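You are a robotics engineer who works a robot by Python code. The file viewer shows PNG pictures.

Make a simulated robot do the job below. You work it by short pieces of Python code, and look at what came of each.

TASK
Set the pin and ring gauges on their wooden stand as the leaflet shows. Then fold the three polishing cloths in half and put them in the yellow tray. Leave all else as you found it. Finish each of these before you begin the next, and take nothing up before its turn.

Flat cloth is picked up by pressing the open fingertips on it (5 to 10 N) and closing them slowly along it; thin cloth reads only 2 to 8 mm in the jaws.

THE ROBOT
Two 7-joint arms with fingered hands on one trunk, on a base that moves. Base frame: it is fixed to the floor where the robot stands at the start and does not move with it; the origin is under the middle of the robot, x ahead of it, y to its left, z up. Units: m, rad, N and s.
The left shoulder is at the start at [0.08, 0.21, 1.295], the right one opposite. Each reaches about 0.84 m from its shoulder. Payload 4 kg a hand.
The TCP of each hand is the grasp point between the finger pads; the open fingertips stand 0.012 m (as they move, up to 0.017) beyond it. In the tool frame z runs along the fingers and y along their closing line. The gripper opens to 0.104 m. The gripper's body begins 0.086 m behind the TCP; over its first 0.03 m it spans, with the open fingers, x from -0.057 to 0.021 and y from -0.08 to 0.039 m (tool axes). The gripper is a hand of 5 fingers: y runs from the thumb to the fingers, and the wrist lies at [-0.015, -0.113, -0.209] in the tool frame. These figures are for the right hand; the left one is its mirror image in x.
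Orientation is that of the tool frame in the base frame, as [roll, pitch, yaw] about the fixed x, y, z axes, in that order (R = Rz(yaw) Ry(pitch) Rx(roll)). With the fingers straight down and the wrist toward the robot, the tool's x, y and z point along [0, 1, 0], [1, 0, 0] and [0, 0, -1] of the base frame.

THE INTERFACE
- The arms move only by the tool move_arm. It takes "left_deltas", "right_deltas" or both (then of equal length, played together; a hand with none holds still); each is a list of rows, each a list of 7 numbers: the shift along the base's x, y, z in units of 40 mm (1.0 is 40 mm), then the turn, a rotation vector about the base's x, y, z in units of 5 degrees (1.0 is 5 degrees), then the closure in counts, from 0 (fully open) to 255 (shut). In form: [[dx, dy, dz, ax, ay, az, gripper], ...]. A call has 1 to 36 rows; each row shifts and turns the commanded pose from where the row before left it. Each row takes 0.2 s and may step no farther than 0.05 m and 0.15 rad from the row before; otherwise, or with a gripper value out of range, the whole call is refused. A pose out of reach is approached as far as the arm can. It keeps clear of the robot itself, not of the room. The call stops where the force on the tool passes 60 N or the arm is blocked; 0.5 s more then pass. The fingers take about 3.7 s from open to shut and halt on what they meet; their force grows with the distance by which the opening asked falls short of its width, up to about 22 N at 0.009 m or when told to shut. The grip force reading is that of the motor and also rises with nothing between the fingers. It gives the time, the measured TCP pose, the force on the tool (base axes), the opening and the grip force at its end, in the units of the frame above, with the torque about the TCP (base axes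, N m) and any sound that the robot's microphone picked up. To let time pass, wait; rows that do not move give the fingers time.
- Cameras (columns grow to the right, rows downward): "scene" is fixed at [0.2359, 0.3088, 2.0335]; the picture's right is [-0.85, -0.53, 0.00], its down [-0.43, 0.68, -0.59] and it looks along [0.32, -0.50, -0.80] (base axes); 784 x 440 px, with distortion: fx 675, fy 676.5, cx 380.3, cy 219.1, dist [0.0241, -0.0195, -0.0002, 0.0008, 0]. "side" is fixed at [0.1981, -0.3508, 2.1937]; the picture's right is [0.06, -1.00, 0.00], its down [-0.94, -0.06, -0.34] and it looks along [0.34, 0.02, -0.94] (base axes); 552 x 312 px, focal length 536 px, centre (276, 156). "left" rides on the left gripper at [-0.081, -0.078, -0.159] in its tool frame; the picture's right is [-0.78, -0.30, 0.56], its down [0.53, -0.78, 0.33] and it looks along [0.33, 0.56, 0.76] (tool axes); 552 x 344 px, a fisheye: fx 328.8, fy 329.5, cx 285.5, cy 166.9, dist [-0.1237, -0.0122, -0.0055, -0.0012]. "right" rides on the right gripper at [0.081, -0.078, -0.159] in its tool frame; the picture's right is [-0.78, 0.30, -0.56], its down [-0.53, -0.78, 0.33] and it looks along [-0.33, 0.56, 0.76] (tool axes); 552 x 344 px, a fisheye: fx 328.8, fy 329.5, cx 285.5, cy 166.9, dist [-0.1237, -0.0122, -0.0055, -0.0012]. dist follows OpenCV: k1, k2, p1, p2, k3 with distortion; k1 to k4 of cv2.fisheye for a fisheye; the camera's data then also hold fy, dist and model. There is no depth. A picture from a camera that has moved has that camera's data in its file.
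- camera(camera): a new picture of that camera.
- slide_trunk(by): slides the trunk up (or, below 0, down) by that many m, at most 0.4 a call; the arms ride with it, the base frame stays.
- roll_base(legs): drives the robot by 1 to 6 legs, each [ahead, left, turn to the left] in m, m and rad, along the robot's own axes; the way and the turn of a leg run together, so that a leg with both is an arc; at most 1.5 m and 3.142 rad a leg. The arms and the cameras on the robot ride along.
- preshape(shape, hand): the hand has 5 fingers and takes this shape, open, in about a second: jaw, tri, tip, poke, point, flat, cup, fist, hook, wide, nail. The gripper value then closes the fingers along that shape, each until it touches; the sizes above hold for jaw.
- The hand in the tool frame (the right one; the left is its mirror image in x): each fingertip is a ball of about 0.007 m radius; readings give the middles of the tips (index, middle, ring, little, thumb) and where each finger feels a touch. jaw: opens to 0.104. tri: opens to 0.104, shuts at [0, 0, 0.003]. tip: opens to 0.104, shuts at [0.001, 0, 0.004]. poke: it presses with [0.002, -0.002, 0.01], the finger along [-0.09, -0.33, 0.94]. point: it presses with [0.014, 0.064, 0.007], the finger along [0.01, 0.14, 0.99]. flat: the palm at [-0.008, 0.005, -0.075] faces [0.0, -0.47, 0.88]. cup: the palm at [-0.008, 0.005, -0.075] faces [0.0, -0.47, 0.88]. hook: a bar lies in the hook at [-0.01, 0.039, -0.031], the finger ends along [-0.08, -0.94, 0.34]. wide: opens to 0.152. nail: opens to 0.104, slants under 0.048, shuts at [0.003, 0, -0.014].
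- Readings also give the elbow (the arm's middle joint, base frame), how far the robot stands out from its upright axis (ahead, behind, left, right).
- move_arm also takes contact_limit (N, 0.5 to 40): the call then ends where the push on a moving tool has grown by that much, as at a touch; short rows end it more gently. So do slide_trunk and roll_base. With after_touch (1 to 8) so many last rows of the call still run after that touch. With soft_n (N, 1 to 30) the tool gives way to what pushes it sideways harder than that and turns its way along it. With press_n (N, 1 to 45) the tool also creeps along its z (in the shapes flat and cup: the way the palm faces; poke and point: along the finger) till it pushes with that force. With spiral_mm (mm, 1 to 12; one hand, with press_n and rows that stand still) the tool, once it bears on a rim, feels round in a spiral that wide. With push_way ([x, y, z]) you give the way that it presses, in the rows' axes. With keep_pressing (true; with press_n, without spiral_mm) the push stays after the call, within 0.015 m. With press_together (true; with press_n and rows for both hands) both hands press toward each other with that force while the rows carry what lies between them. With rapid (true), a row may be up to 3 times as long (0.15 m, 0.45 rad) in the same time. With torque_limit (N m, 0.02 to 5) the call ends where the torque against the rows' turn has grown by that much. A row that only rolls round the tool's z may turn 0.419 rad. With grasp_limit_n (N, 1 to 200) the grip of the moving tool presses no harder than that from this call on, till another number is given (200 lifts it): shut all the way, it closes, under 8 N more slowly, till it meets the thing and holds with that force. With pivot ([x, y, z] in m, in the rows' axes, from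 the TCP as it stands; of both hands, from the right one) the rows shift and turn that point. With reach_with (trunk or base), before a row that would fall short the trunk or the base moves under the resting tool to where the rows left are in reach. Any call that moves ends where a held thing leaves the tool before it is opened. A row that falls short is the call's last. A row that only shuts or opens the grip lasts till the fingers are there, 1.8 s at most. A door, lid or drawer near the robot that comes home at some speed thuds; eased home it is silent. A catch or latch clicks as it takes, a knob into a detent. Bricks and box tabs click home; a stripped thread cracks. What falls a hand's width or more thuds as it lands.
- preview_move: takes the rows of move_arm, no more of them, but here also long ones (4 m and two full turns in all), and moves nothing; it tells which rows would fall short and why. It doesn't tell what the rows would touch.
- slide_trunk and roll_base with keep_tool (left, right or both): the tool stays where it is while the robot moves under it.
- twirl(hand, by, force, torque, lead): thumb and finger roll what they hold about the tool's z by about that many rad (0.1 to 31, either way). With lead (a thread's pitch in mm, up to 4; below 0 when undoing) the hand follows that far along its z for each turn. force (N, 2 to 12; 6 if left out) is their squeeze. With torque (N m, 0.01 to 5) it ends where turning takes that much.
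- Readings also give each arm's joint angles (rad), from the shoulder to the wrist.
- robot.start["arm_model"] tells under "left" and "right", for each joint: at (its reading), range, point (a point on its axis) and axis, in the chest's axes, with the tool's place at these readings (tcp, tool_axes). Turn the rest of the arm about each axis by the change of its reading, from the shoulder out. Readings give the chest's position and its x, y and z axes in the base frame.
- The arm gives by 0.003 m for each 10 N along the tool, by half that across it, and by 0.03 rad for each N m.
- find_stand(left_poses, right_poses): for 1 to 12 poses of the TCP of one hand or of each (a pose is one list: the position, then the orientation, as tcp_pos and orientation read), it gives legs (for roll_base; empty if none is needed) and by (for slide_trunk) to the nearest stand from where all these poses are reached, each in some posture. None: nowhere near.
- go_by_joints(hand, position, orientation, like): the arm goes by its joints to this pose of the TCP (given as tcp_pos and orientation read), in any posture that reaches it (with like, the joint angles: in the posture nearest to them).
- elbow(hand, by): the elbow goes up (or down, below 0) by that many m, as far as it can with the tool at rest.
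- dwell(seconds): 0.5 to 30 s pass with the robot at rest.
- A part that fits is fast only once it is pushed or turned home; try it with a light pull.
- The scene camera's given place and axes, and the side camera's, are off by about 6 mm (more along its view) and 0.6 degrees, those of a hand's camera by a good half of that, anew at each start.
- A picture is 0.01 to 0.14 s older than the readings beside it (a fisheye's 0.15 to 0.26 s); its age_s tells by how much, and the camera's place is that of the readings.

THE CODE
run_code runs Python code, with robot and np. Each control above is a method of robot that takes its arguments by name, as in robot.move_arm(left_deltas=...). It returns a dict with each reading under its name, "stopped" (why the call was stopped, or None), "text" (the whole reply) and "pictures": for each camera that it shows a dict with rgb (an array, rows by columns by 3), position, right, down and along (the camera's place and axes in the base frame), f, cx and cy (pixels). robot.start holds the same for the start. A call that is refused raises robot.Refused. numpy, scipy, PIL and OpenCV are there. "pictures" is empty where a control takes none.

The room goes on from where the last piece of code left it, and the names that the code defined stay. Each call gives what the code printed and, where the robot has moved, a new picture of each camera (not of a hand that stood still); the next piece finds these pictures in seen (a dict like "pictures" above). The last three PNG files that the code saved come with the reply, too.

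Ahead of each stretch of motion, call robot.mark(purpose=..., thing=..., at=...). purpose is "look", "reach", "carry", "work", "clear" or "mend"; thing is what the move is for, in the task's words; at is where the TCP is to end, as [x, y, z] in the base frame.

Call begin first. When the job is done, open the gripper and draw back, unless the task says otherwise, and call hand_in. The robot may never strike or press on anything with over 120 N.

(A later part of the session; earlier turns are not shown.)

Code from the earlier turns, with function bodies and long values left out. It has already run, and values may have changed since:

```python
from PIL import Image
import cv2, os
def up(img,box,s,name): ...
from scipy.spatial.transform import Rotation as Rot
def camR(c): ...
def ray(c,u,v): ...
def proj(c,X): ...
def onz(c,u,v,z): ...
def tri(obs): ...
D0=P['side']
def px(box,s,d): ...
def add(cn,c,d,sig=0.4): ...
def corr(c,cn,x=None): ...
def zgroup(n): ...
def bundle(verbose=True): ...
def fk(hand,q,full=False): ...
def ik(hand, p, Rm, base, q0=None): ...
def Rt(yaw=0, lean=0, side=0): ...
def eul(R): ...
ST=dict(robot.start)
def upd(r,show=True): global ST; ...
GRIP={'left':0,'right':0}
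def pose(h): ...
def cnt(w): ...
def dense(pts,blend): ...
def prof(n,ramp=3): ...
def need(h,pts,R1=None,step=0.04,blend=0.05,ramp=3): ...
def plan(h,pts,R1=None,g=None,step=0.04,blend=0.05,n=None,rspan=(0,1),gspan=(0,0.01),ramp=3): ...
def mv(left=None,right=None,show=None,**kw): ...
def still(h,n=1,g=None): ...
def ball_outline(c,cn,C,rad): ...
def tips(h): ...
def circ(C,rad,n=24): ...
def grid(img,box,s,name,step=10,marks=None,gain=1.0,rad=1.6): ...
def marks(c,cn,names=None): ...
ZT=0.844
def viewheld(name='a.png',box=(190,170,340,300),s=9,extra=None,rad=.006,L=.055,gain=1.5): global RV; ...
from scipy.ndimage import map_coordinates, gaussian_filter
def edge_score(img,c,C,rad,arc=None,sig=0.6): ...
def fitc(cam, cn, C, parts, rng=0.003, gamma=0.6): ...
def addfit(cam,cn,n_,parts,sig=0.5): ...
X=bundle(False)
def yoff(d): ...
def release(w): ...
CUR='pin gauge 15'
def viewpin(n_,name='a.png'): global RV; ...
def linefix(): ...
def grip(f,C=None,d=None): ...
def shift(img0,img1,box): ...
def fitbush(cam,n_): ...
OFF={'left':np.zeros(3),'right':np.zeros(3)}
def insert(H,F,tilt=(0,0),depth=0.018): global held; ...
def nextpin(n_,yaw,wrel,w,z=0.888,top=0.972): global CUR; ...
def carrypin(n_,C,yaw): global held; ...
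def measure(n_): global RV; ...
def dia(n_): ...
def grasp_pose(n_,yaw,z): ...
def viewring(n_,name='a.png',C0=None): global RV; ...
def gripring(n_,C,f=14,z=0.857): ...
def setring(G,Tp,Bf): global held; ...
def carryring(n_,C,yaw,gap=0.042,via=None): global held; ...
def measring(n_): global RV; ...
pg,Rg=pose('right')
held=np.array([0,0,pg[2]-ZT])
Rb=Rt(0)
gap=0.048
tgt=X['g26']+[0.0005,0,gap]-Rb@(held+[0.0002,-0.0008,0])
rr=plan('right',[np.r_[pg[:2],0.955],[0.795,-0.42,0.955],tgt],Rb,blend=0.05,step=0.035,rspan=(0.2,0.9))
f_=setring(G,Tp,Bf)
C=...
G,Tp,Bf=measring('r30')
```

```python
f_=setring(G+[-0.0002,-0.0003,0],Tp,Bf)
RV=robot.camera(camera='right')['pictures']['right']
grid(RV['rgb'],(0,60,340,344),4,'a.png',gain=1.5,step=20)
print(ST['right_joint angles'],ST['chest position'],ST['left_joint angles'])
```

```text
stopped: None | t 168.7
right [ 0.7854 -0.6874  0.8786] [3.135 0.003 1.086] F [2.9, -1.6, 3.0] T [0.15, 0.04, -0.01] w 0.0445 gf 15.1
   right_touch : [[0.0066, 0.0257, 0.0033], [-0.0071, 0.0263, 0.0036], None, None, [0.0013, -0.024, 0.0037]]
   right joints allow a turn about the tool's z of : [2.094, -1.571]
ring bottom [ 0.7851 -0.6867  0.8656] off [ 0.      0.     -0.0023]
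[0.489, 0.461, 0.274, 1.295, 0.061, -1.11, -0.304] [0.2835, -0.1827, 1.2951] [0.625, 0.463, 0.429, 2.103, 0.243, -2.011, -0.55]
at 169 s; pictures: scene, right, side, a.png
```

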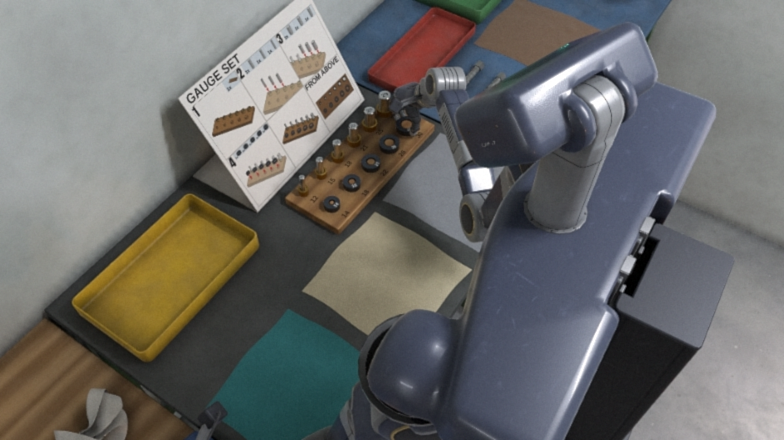

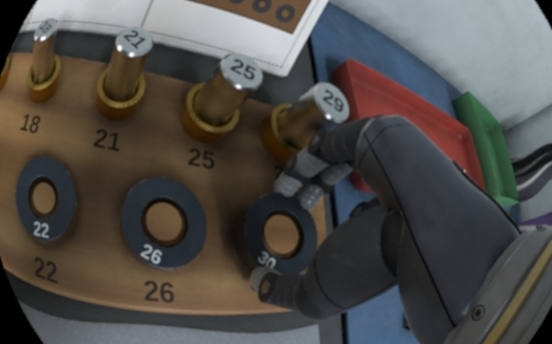

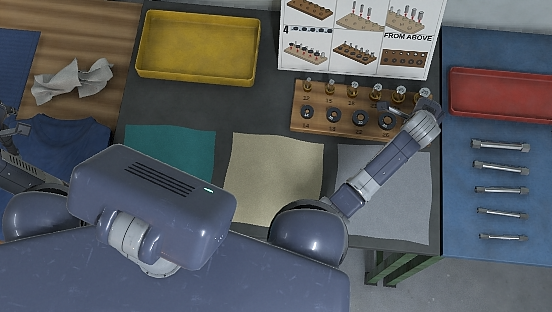

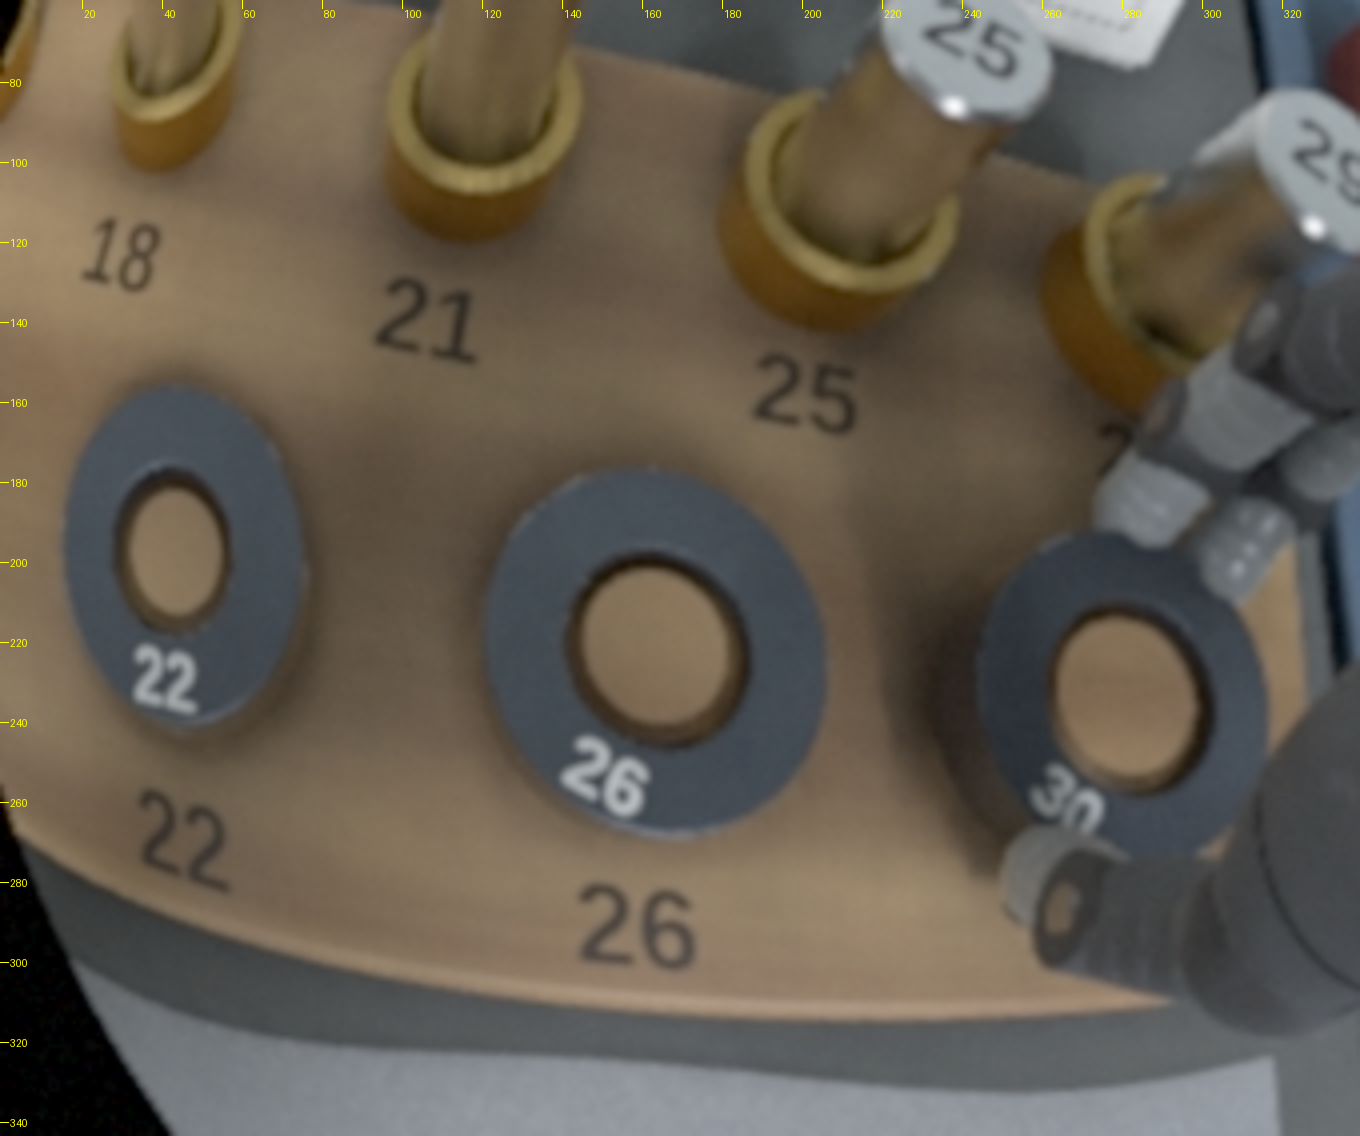

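```python
def topview(cam,cn,x0,x1,y0,y1,z=0.845,res=0.001):
    xs=np.arange(x1,x0,-res); ys=np.arange(y1,y0,-res)
    XX,YY=np.meshgrid(xs,ys,indexing='ij'); Pw=np.c_[XX.ravel(),YY.ravel(),np.full(XX.size,z)]
    cc=corr(cam,cn); uv=proj(cc,Pw).astype(np.float32)
    d=Pw-cc['position']; bad=(d@cc['along'])/np.linalg.norm(d,axis=1)<0.42; uv[bad]=-10
    return cv2.remap(cam['rgb'],uv[:,0].reshape(XX.shape),uv[:,1].reshape(XX.shape),cv2.INTER_CUBIC)
def savetop(cam,cn,x0,x1,y0,y1,name,z=0.845,res=0.0005,gain=1.2,pts=None):
    from PIL import ImageDraw
    a=topview(cam,cn,x0,x1,y0,y1,z,res); im=Image.fromarray((255*(a/255.)**(1/gain)).astype(np.uint8)); d=ImageDraw.Draw(im)
    for x in np.arange(np.ceil(x0/.05)*.05,x1,.05):
        Y=(x1-x)/res; d.line([(0,Y),(12,Y)],fill=(255,255,0)); d.text((14,Y-5),'%.2f'%x,fill=(255,255,0))
        for y in np.arange(np.ceil(y0/.05)*.05,y1,.05): X_=(y1-y)/res; d.rectangle([X_-1,Y-1,X_+1,Y+1],fill=(255,0,0))
    for y in np.arange(np.ceil(y0/.05)*.05,y1,.05):
        X_=(y1-y)/res; d.line([(X_,0),(X_,12)],fill=(255,255,0)); d.text((X_+2,12),'%.2f'%y,fill=(255,255,0))
    for p in (pts or []): X_,Y=(y1-p[1])/res,(x1-p[0])/res; d.ellipse([X_-4,Y-4,X_+4,Y+4],outline=(255,0,255))
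    im.save(name); return a
A=topview(D0,'side',0.44,0.78,-0.76,0.13).astype(float)
xs=np.arange(0.78,0.44,-.001); ys=np.arange(0.13,-0.76,-.001)
lum=gaussian_filter(A[...,1],1)
CL={}
for nm,k in (('teal','t'),('cream','c'),('grey','y')):
    cs=np.array([X[k+s][:2] for s in ('FL','FR','NR','NL')]); ctr=cs.mean(0)
    out=[]
    ml=(cs[0]+cs[3])/2; mr=(cs[1]+cs[2])/2
    for t in (0.1,0.3,0.5,0.7,0.9):
        f=cs[0]+t*(cs[1]-cs[0]); n_=cs[3]+t*(cs[2]-cs[3]); e=[]
        for q,sg in ((f,1),(n_,-1)):
            j=int(round((0.13-q[1])/.001)); i=int(round((0.78-q[0])/.001)); g=np.gradient(lum[i-12:i+13,j])*sg
            e.append(xs[i-12+np.argmax(g)])
        out.append((round((f[1]+n_[1])/2,3),round(e[0],3),round(e[1],3),round(np.mean(e),4)))
    ed=[]
    for q,sg in ((ml,1),(mr,-1)):
        j=int(round((0.13-q[1])/.001)); i=int(round((0.78-q[0])/.001)); g=np.gradient(lum[i,j-12:j+13])*sg; ed.append(round(ys[j-12+np.argmax(g)],3))
    CL[nm]=(ml,mr); print(nm,ml,mr,'side edges',ed); print('   ',[tuple(map(float,o)) for o in out])
savetop(D0,'side',0.42,0.80,-0.78,0.15,'a.png',res=0.0007)
Dn=robot.camera(camera='side')['pictures']['side']; Sn=robot.camera(camera='scene')['pictures']['scene']
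savetop(Dn,'side',0.84,1.13,-0.32,0.13,'b.png',z=0.888)
savetop(Sn,'scene',0.84,1.13,-0.32,0.13,'c.png',z=0.888)
```

```text
teal [0.6219 0.0979] [ 0.6165 -0.1508] side edges [np.float64(0.096), np.float64(-0.157)]
    [(0.073, 0.748, 0.5, 0.624), (0.023, 0.75, 0.503, 0.6265), (-0.026, 0.753, 0.499, 0.626), (-0.076, 0.747, 0.499, 0.623), (-0.126, 0.742, 0.494, 0.618)]
cream [ 0.6171 -0.1911] [ 0.5981 -0.4401] side edges [np.float64(-0.194), np.float64(-0.446)]
    [(-0.216, 0.742, 0.494, 0.618), (-0.266, 0.739, 0.494, 0.6165), (-0.316, 0.74, 0.488, 0.614), (-0.365, 0.731, 0.485, 0.608), (-0.415, 0.725, 0.477, 0.601)]
grey [ 0.6006 -0.4802] [ 0.5912 -0.7289] side edges [np.float64(-0.482), np.float64(-0.736)]
    [(-0.505, 0.726, 0.478, 0.602), (-0.555, 0.727, 0.481, 0.604), (-0.605, 0.73, 0.476, 0.603), (-0.654, 0.722, 0.474, 0.598), (-0.704, 0.716, 0.469, 0.5925)]
at 169 s; pictures: a.png, b.png, c.png
```

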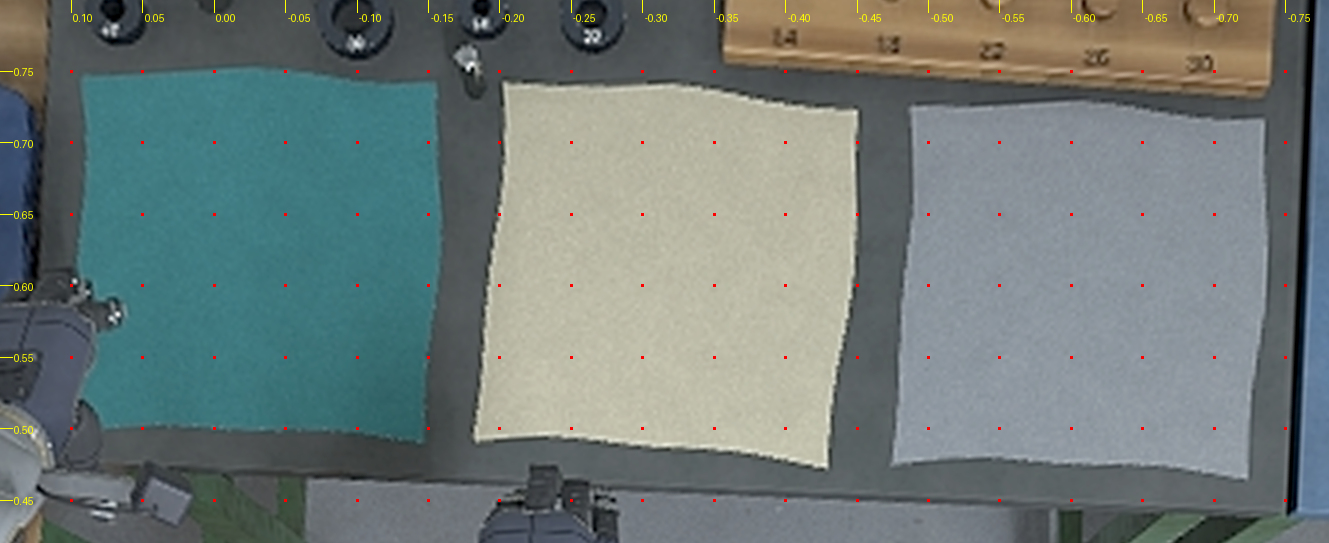

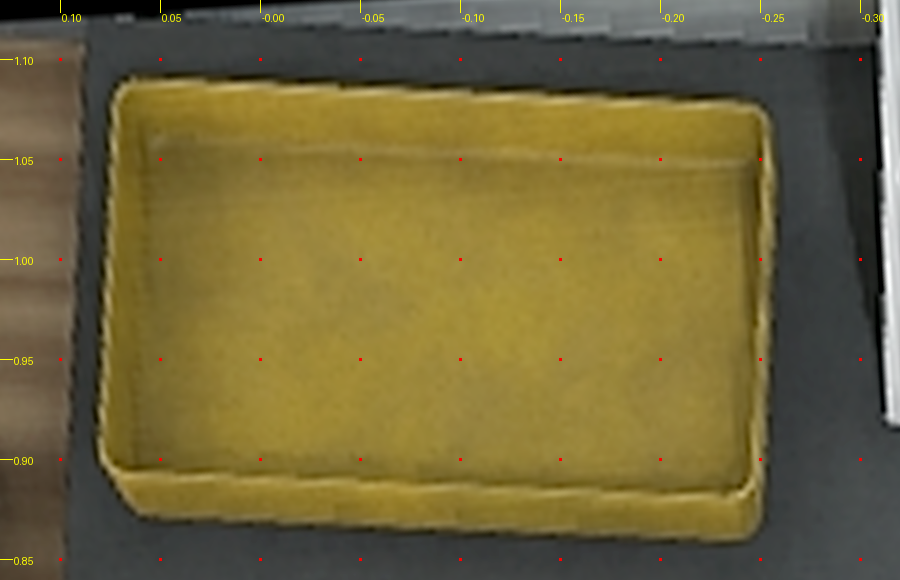

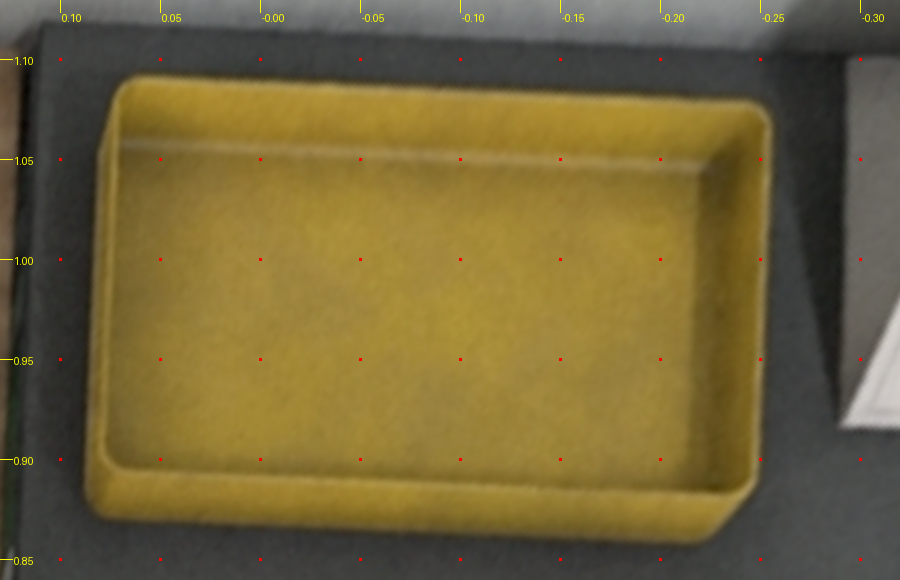

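```python
p0,_=pose('right'); pc=p0+OFF['right']
release(0.058)
p,R=pose('right')
robot.mark(purpose='clear',thing=CUR,at=[0.74,-0.62,0.985])
r=mv(right=plan('right',[np.r_[p[:2],0.965],[0.74,-0.62,0.985]],Rt(-18),blend=0.04,step=0.035,rspan=(0.5,1)))
OFF['right']=np.zeros(3)
def Rh(h,yaw0=0,lean=0,toe=14):
    return Rot.from_euler('z',yaw0,degrees=True).as_matrix()@Rot.from_euler('y',-lean,degrees=True).as_matrix()@Rt(toe if h=='right' else -toe)
def longrows(h,poses,g):
    p,R=pose(h); rows=[]
    for q,Rq in poses:
        rows.append(list((np.array(q)-p)/.04)+list(Rot.from_matrix(Rq@R.T).as_rotvec()/np.radians(5))+[g]); p,R=np.array(q),Rq
    return rows
PIN={'teal':(np.array([0.624,0.071]),np.array([0.618,-0.131])),'cream':(np.array([0.618,-0.219]),np.array([0.6005,-0.420])),'grey':(np.array([0.602,-0.507]),np.array([0.592,-0.710]))}
for nm in ('teal','cream'):
    rows={}
    for h,q in zip(('left','right'),PIN[nm]):
        rows[h]=longrows(h,[(np.r_[q,0.95],Rh(h)),(np.r_[q,0.856],Rh(h)),(np.r_[q+[0.11,0],0.99],Rh(h,lean=10)),(np.r_[q,0.867],Rh(h,lean=20))],130)
    print(nm,robot.preview_move(left_deltas=rows['left'],right_deltas=rows['right'])['text'])
base=(0.2835,-0.1827,0,1.295)
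for h,q in zip(('left','right'),PIN['teal']):
    for dx,z,lean in ((0,.856,0),(0.11,.99,10),(0,.867,20)):
        qq,e,el=ik(h,np.r_[q+[dx,0],z],Rh(h,lean=lean),base,ST[h+'_joint angles']); print(h,dx,z,lean,np.round(qq,2),round(e,4),el)
```

```text
stopped: None | t 173.8
right [ 0.7398 -0.6187  0.9818] [-3.138 -0.003  1.251] F [0.4, 1.3, 0.4] T [0.02, 0.1, -0.19] w 0.0576 gf 0.0
   right joints allow a turn about the tool's z of : [3.491, -3.142]
teal every row is in reach
left fingertips at the last pose, as now bent (base frame): [[0.676, 0.052, 0.883], [0.681, 0.069, 0.883], [0.685, 0.085, 0.889], [0.679, 0.1, 0.907], [0.571, 0.087, 0.845]]
right fingertips at the last pose, as now bent (base frame): [[0.65, -0.115, 0.875], [0.654, -0.131, 0.876], [0.598, -0.157, 0.919], [0.597, -0.168, 0.926], [0.585, -0.14, 0.852]]
cream every row is in reach
left fingertips at the last pose, as now bent (base frame): [[0.67, -0.238, 0.883], [0.675, -0.221, 0.883], [0.679, -0.205, 0.889], [0.673, -0.19, 0.907], [0.565, -0.203, 0.845]]
right fingertips at the last pose, as now bent (base frame): [[0.632, -0.404, 0.875], [0.636, -0.42, 0.876], [0.581, -0.446, 0.919], [0.58, -0.457, 0.926], [0.568, -0.429, 0.852]]
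left 0 0.856 0 [ 0.43 -0.34  0.05  2.    0.46 -1.18 -0.79] 0.0 [ 0.2534 -0.0229  1.0191]
left 0.11 0.99 10 [ 0.25  0.09  0.11  2.06  0.39 -1.44 -0.52] 0.0 [0.37   0.0278 0.9946]
left 0 0.867 20 [ 0.68 -0.56  0.03  1.98  0.96 -0.93 -1.39] 0.0 [ 0.2261 -0.0835  1.0507]
right 0 0.856 0 [-0.36 -0.03 -0.6   1.76 -0.44 -1.25  0.75] 0.0 [ 0.3421 -0.4115  0.9959]
right 0.11 0.99 10 [-0.46  0.32 -0.38  1.82 -0.35 -1.44  0.52] 0.0 [ 0.4333 -0.3653  1.0047]
right 0 0.867 20 [-0.38 -0.2  -0.68  1.74 -0.98 -1.01  1.03] 0.0 [ 0.2957 -0.4322  1.0046]
at 174 s; pictures: scene, right, side
```

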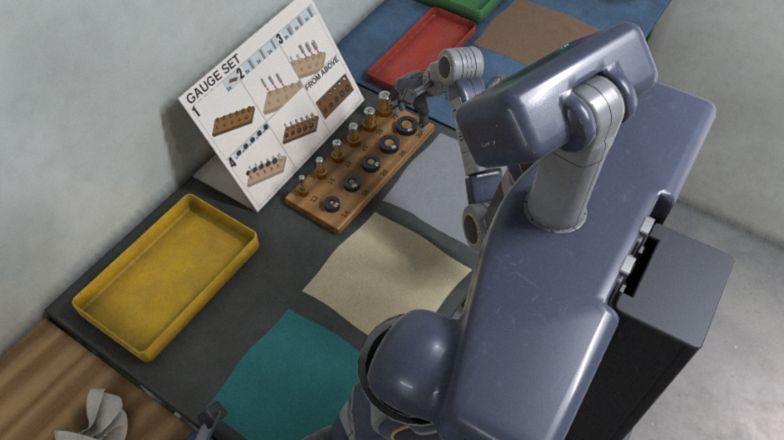

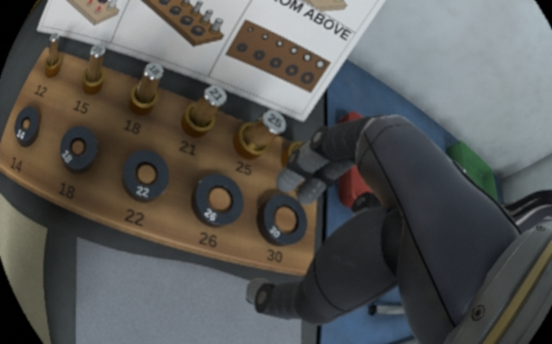

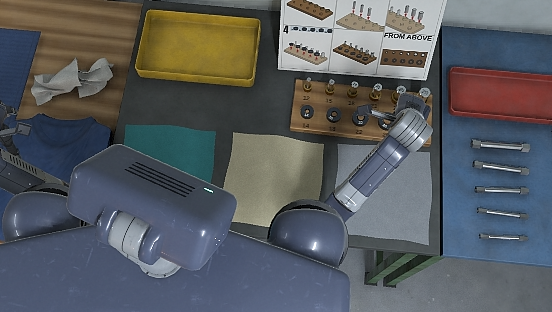

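```python
Sn=seen['scene']; Rn=seen['right']
for cam,cn,box,s,nm in ((Sn,'scene',(280,80,440,230),8,'a.png'),(Rn,'right',(0,20,330,260),4,'b.png')):
    c=corr(cam,cn); m=[]
    for k in (12,15,18,21,25,29): m.append(proj(c,circ(np.r_[X['b%d'%k][:2],0.9205],k/2000,12)))
    for k in (14,18,22,26,30): m.append(proj(c,circ(np.r_[X['g%d'%k][:2],0.8805],k/2000+.011,16)))
    grid(cam['rgb'],box,s,nm,gain=1.3,marks=m,step=20)
```

```text
at 174 s; pictures: a.png, b.png
```

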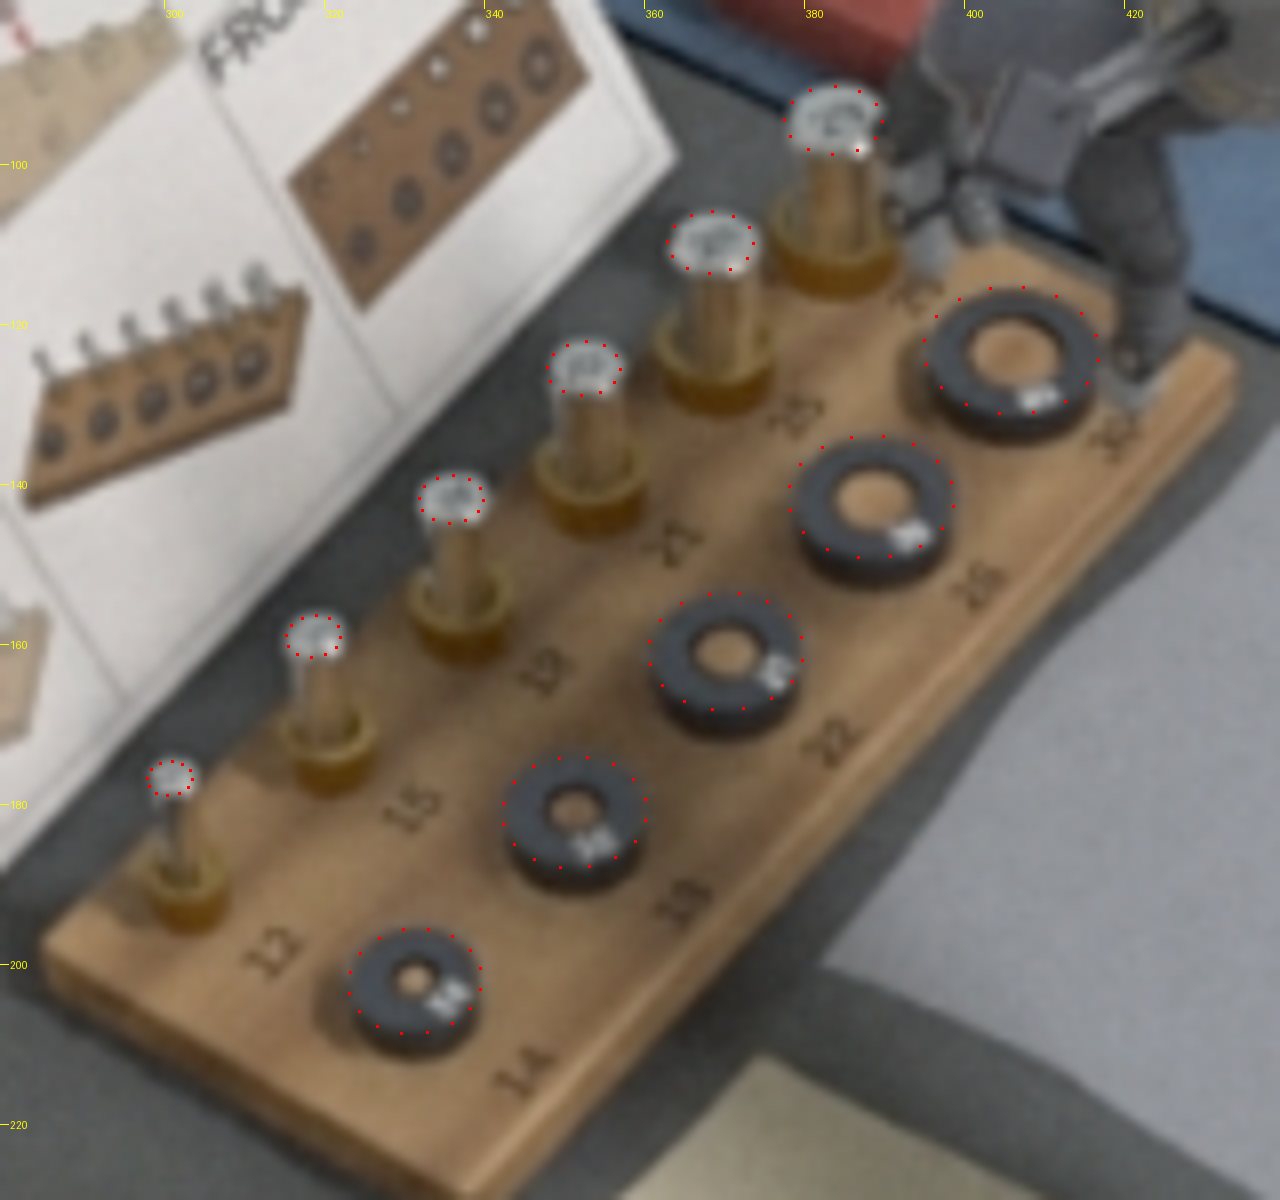

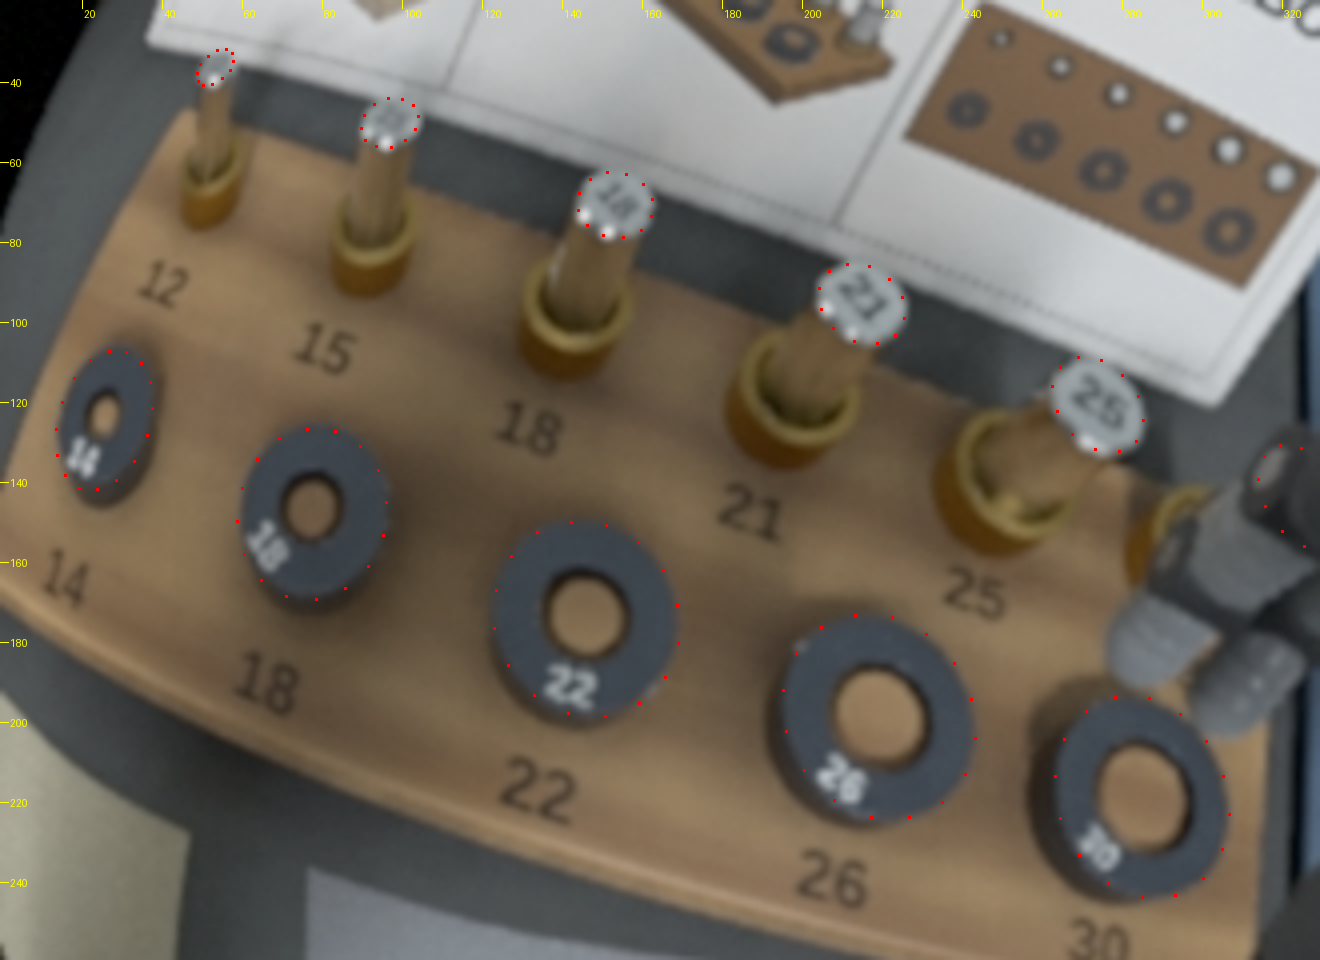

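```python
CUR='teal polishing cloth'
robot.mark(purpose='reach',thing=CUR,at=list(np.r_[PIN['teal'][1],0.857]))
upd(robot.preshape(shape='jaw',hand='right'),False); GRIP['right']=0
def both(lp,rp,RL,RR,g=None,step=0.04,tail=0,check=True,n=None,kw={},**pk):
    bl=pk.get('blend',0.05); ramp=pk.get('ramp',3)
    n=n or max(need('left',lp,RL,step,bl,ramp),need('right',rp,RR,step,bl,ramp))
    ll=plan('left',lp,RL,g=g,n=n,**pk); rr=plan('right',rp,RR,g=g,n=n,**pk)
    ll+=still('left',tail,ll[-1][6]); rr+=still('right',tail,rr[-1][6])
    if check:
        t=robot.preview_move(left_deltas=ll,right_deltas=rr)['text']
        if not t.startswith('every row'): print(t); return None
    return mv(ll,rr,**kw)
qL,qR=PIN['teal']
r=both([np.r_[qL,0.93],np.r_[qL,0.864]],[np.r_[qR+[0.02,-0.05],0.94],np.r_[qR,0.864]],Rh('left',-1.5,1),Rh('right',-1.5,1),g=cnt(0.048),tail=2,rspan=(0,0.85),kw=dict(grasp_limit_n=200))
print(ST['left_fingertips'],ST['right_fingertips'],ST['left_elbow'],ST['right_elbow'])
print(tips('left'),tips('right'))
```

```text
stopped: None | t 179.3
left [0.6235 0.0717 0.8635] [ 3.128 -0.003  1.297] F [0.4, -0.5, 1.0] T [0.17, 0.19, 0.1] w 0.0481 gf 0.1
right [ 0.6176 -0.1312  0.8639] [3.119 0.002 1.792] F [-0.8, 0.0, 0.7] T [-0.04, -0.15, -0.07] w 0.0481 gf 0.1
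   left_mean force : [0.38, -0.43, 0.98]
   right_mean force : [-0.8, 0.0, 0.76]
   left joints allow a turn about the tool's z of : [1.222, -0.698]
   right joints allow a turn about the tool's z of : [1.047, -4.189]
[[-0.0062, 0.0313, 0.0047], [0.0112, 0.031, 0.0037], [0.0264, 0.0319, -0.0009], [0.0415, 0.0336, -0.0118], [-0.0006, -0.0328, 0.0025]] [[0.0062, 0.031, 0.0041], [-0.011, 0.0316, 0.0033], [-0.029, 0.0316, 0.0007], [-0.0425, 0.0339, -0.0125], [0.0005, -0.0325, 0.003]] [0.247, -0.011, 1.02] [0.341, -0.413, 0.996]
[[0.652  0.0573 0.8592]
 [0.6564 0.0741 0.8603]
 [0.6613 0.0885 0.8649]
 [0.6669 0.1026 0.8759]
 [0.5918 0.08   0.8606]] [[ 0.6466 -0.1183  0.8605]
 [ 0.6509 -0.135   0.8613]
 [ 0.6548 -0.1526  0.864 ]
 [ 0.6597 -0.1653  0.8772]
 [ 0.5859 -0.1378  0.8602]]
at 179 s; pictures: scene, right, left, side
```

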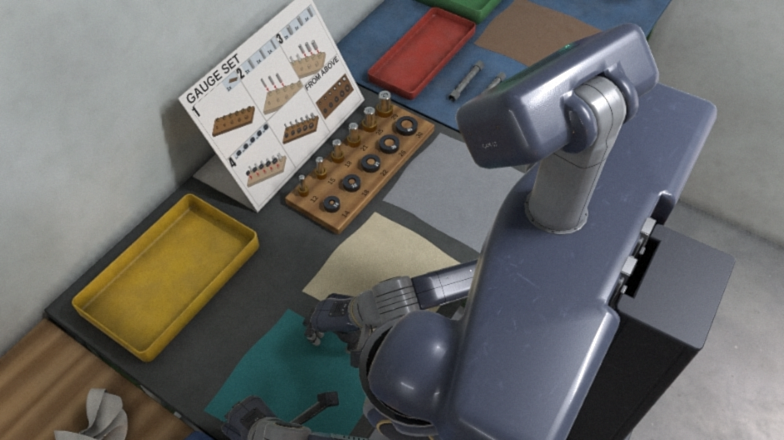

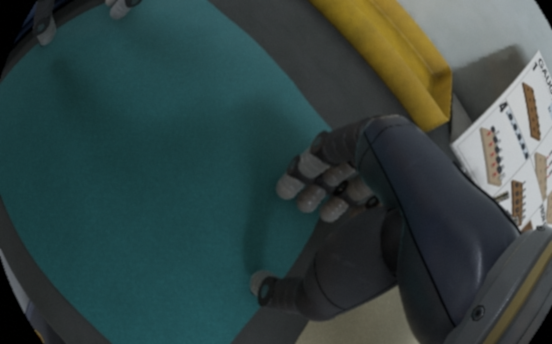

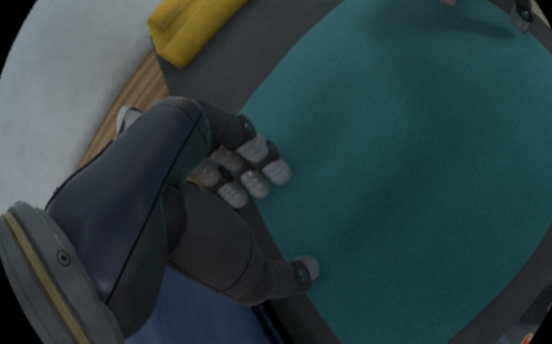

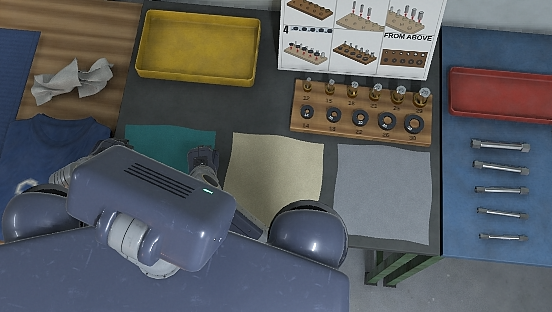

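```python
robot.mark(purpose='work',thing=CUR,at=list(np.r_[qR,0.856]))
r=mv(still('left',6),still('right',6),press_n=7)
print(tips('left'),tips('right'))
```

```text
stopped: None | t 180.8
left [0.6238 0.0714 0.8524] [ 3.126 -0.003  1.298] F [0.8, -0.9, 4.9] T [0.37, 0.39, 0.14] w 0.0481 gf 0.0
right [ 0.6177 -0.1313  0.8532] [3.121 0.    1.792] F [-1.6, 0.1, 7.0] T [0.09, 0.1, 0.11] w 0.0482 gf 0.1
   left_mean force : [0.76, -0.3, 1.1]
   right_mean force : [-1.12, 0.2, 2.29]
   left joints allow a turn about the tool's z of : [1.222, -0.524]
   right joints allow a turn about the tool's z of : [1.222, -4.189]
[[0.6523 0.057  0.8482]
 [0.6567 0.0738 0.8492]
 [0.6616 0.0882 0.8539]
 [0.6671 0.1023 0.8648]
 [0.5921 0.0797 0.8494]] [[ 0.6467 -0.1184  0.8497]
 [ 0.651  -0.1351  0.8506]
 [ 0.6549 -0.1527  0.8532]
 [ 0.6598 -0.1654  0.8664]
 [ 0.5859 -0.1379  0.8495]]
at 181 s; pictures: scene, right, left, side
```

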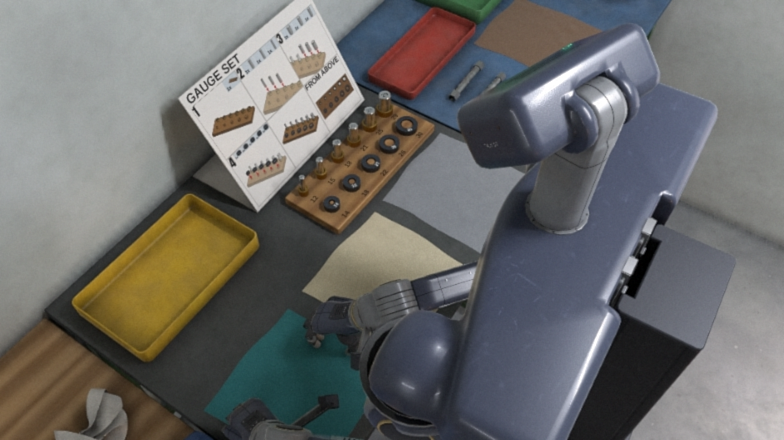

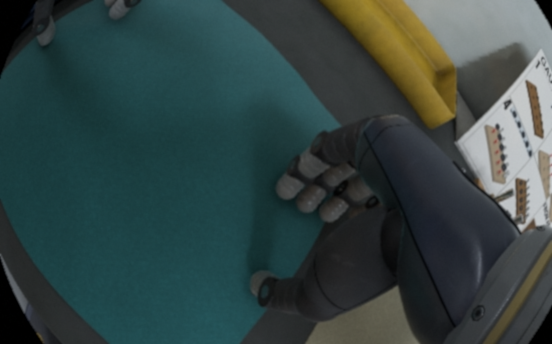

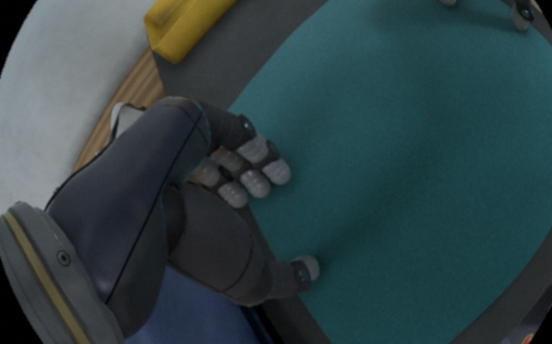

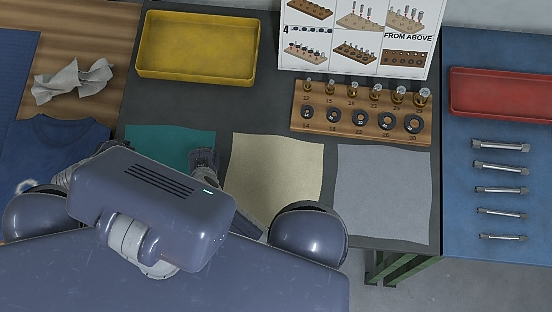

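```python
def pinch(n=14,f=7,pre=2,dx=0.0):
    g0=GRIP['left']; gs=list(np.round(np.linspace(g0,255,n+1)[1:]))
    rows=[[0,0,0,0,0,0,g0]]*pre+[[dx/n/.04,0,0,0,0,0,g] for g in gs]+[[0,0,0,0,0,0,255]]*2
    return mv(rows,rows,press_n=f)
r=pinch()
print(ST['left_fingertips'],ST['right_fingertips'])
def hands(gain=1.5,s=2):
    global HL,HR
    HL=robot.camera(camera='left')['pictures']['left']; HR=robot.camera(camera='right')['pictures']['right']
    grid(HR['rgb'],(130,110,410,344),5,'b.png',gain=gain,step=0); grid(HL['rgb'],(160,110,440,344),5,'a.png',gain=gain,step=0)
hands()
```

```text
stopped: stopped in row 13 (left hand): the held thing left the tool; the commanded pose is now the measured one | t 187.0
left [0.6261 0.0708 0.8522] [ 3.117 -0.005  1.297] F [1.7, -0.4, 4.6] T [0.0, -0.08, 0.16] w 0.0094 gf 0.0
right [ 0.6175 -0.1308  0.8519] [3.119 0.002 1.792] F [-1.0, 1.6, 2.5] T [-0.07, -0.04, -0.05] w 0.0078 gf 10.7
   left_mean force : [1.42, -1.22, 6.49]
   right_mean force : [-3.28, -0.5, 6.65]
   left joints allow a turn about the tool's z of : [1.222, -0.524]
   right joints allow a turn about the tool's z of : [1.222, -4.189]
   stopped in row 13 (left hand) : the held thing left the tool; the commanded pose is now the measured one
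[[-0.0055, 0.0113, 0.0038], [0.0116, 0.0125, 0.0041], [0.0276, 0.0129, -0.0001], [0.043, 0.0138, -0.0118], [0.0004, -0.0123, 0.003]] [[0.006, 0.0064, 0.0031], [-0.0111, 0.0097, 0.0022], [-0.0277, 0.0061, 0.0005], [-0.0432, 0.0078, -0.0114], [0.0013, -0.0044, -0.0003]]
at 187 s; pictures: scene, right, left, side, b.png, a.png
```

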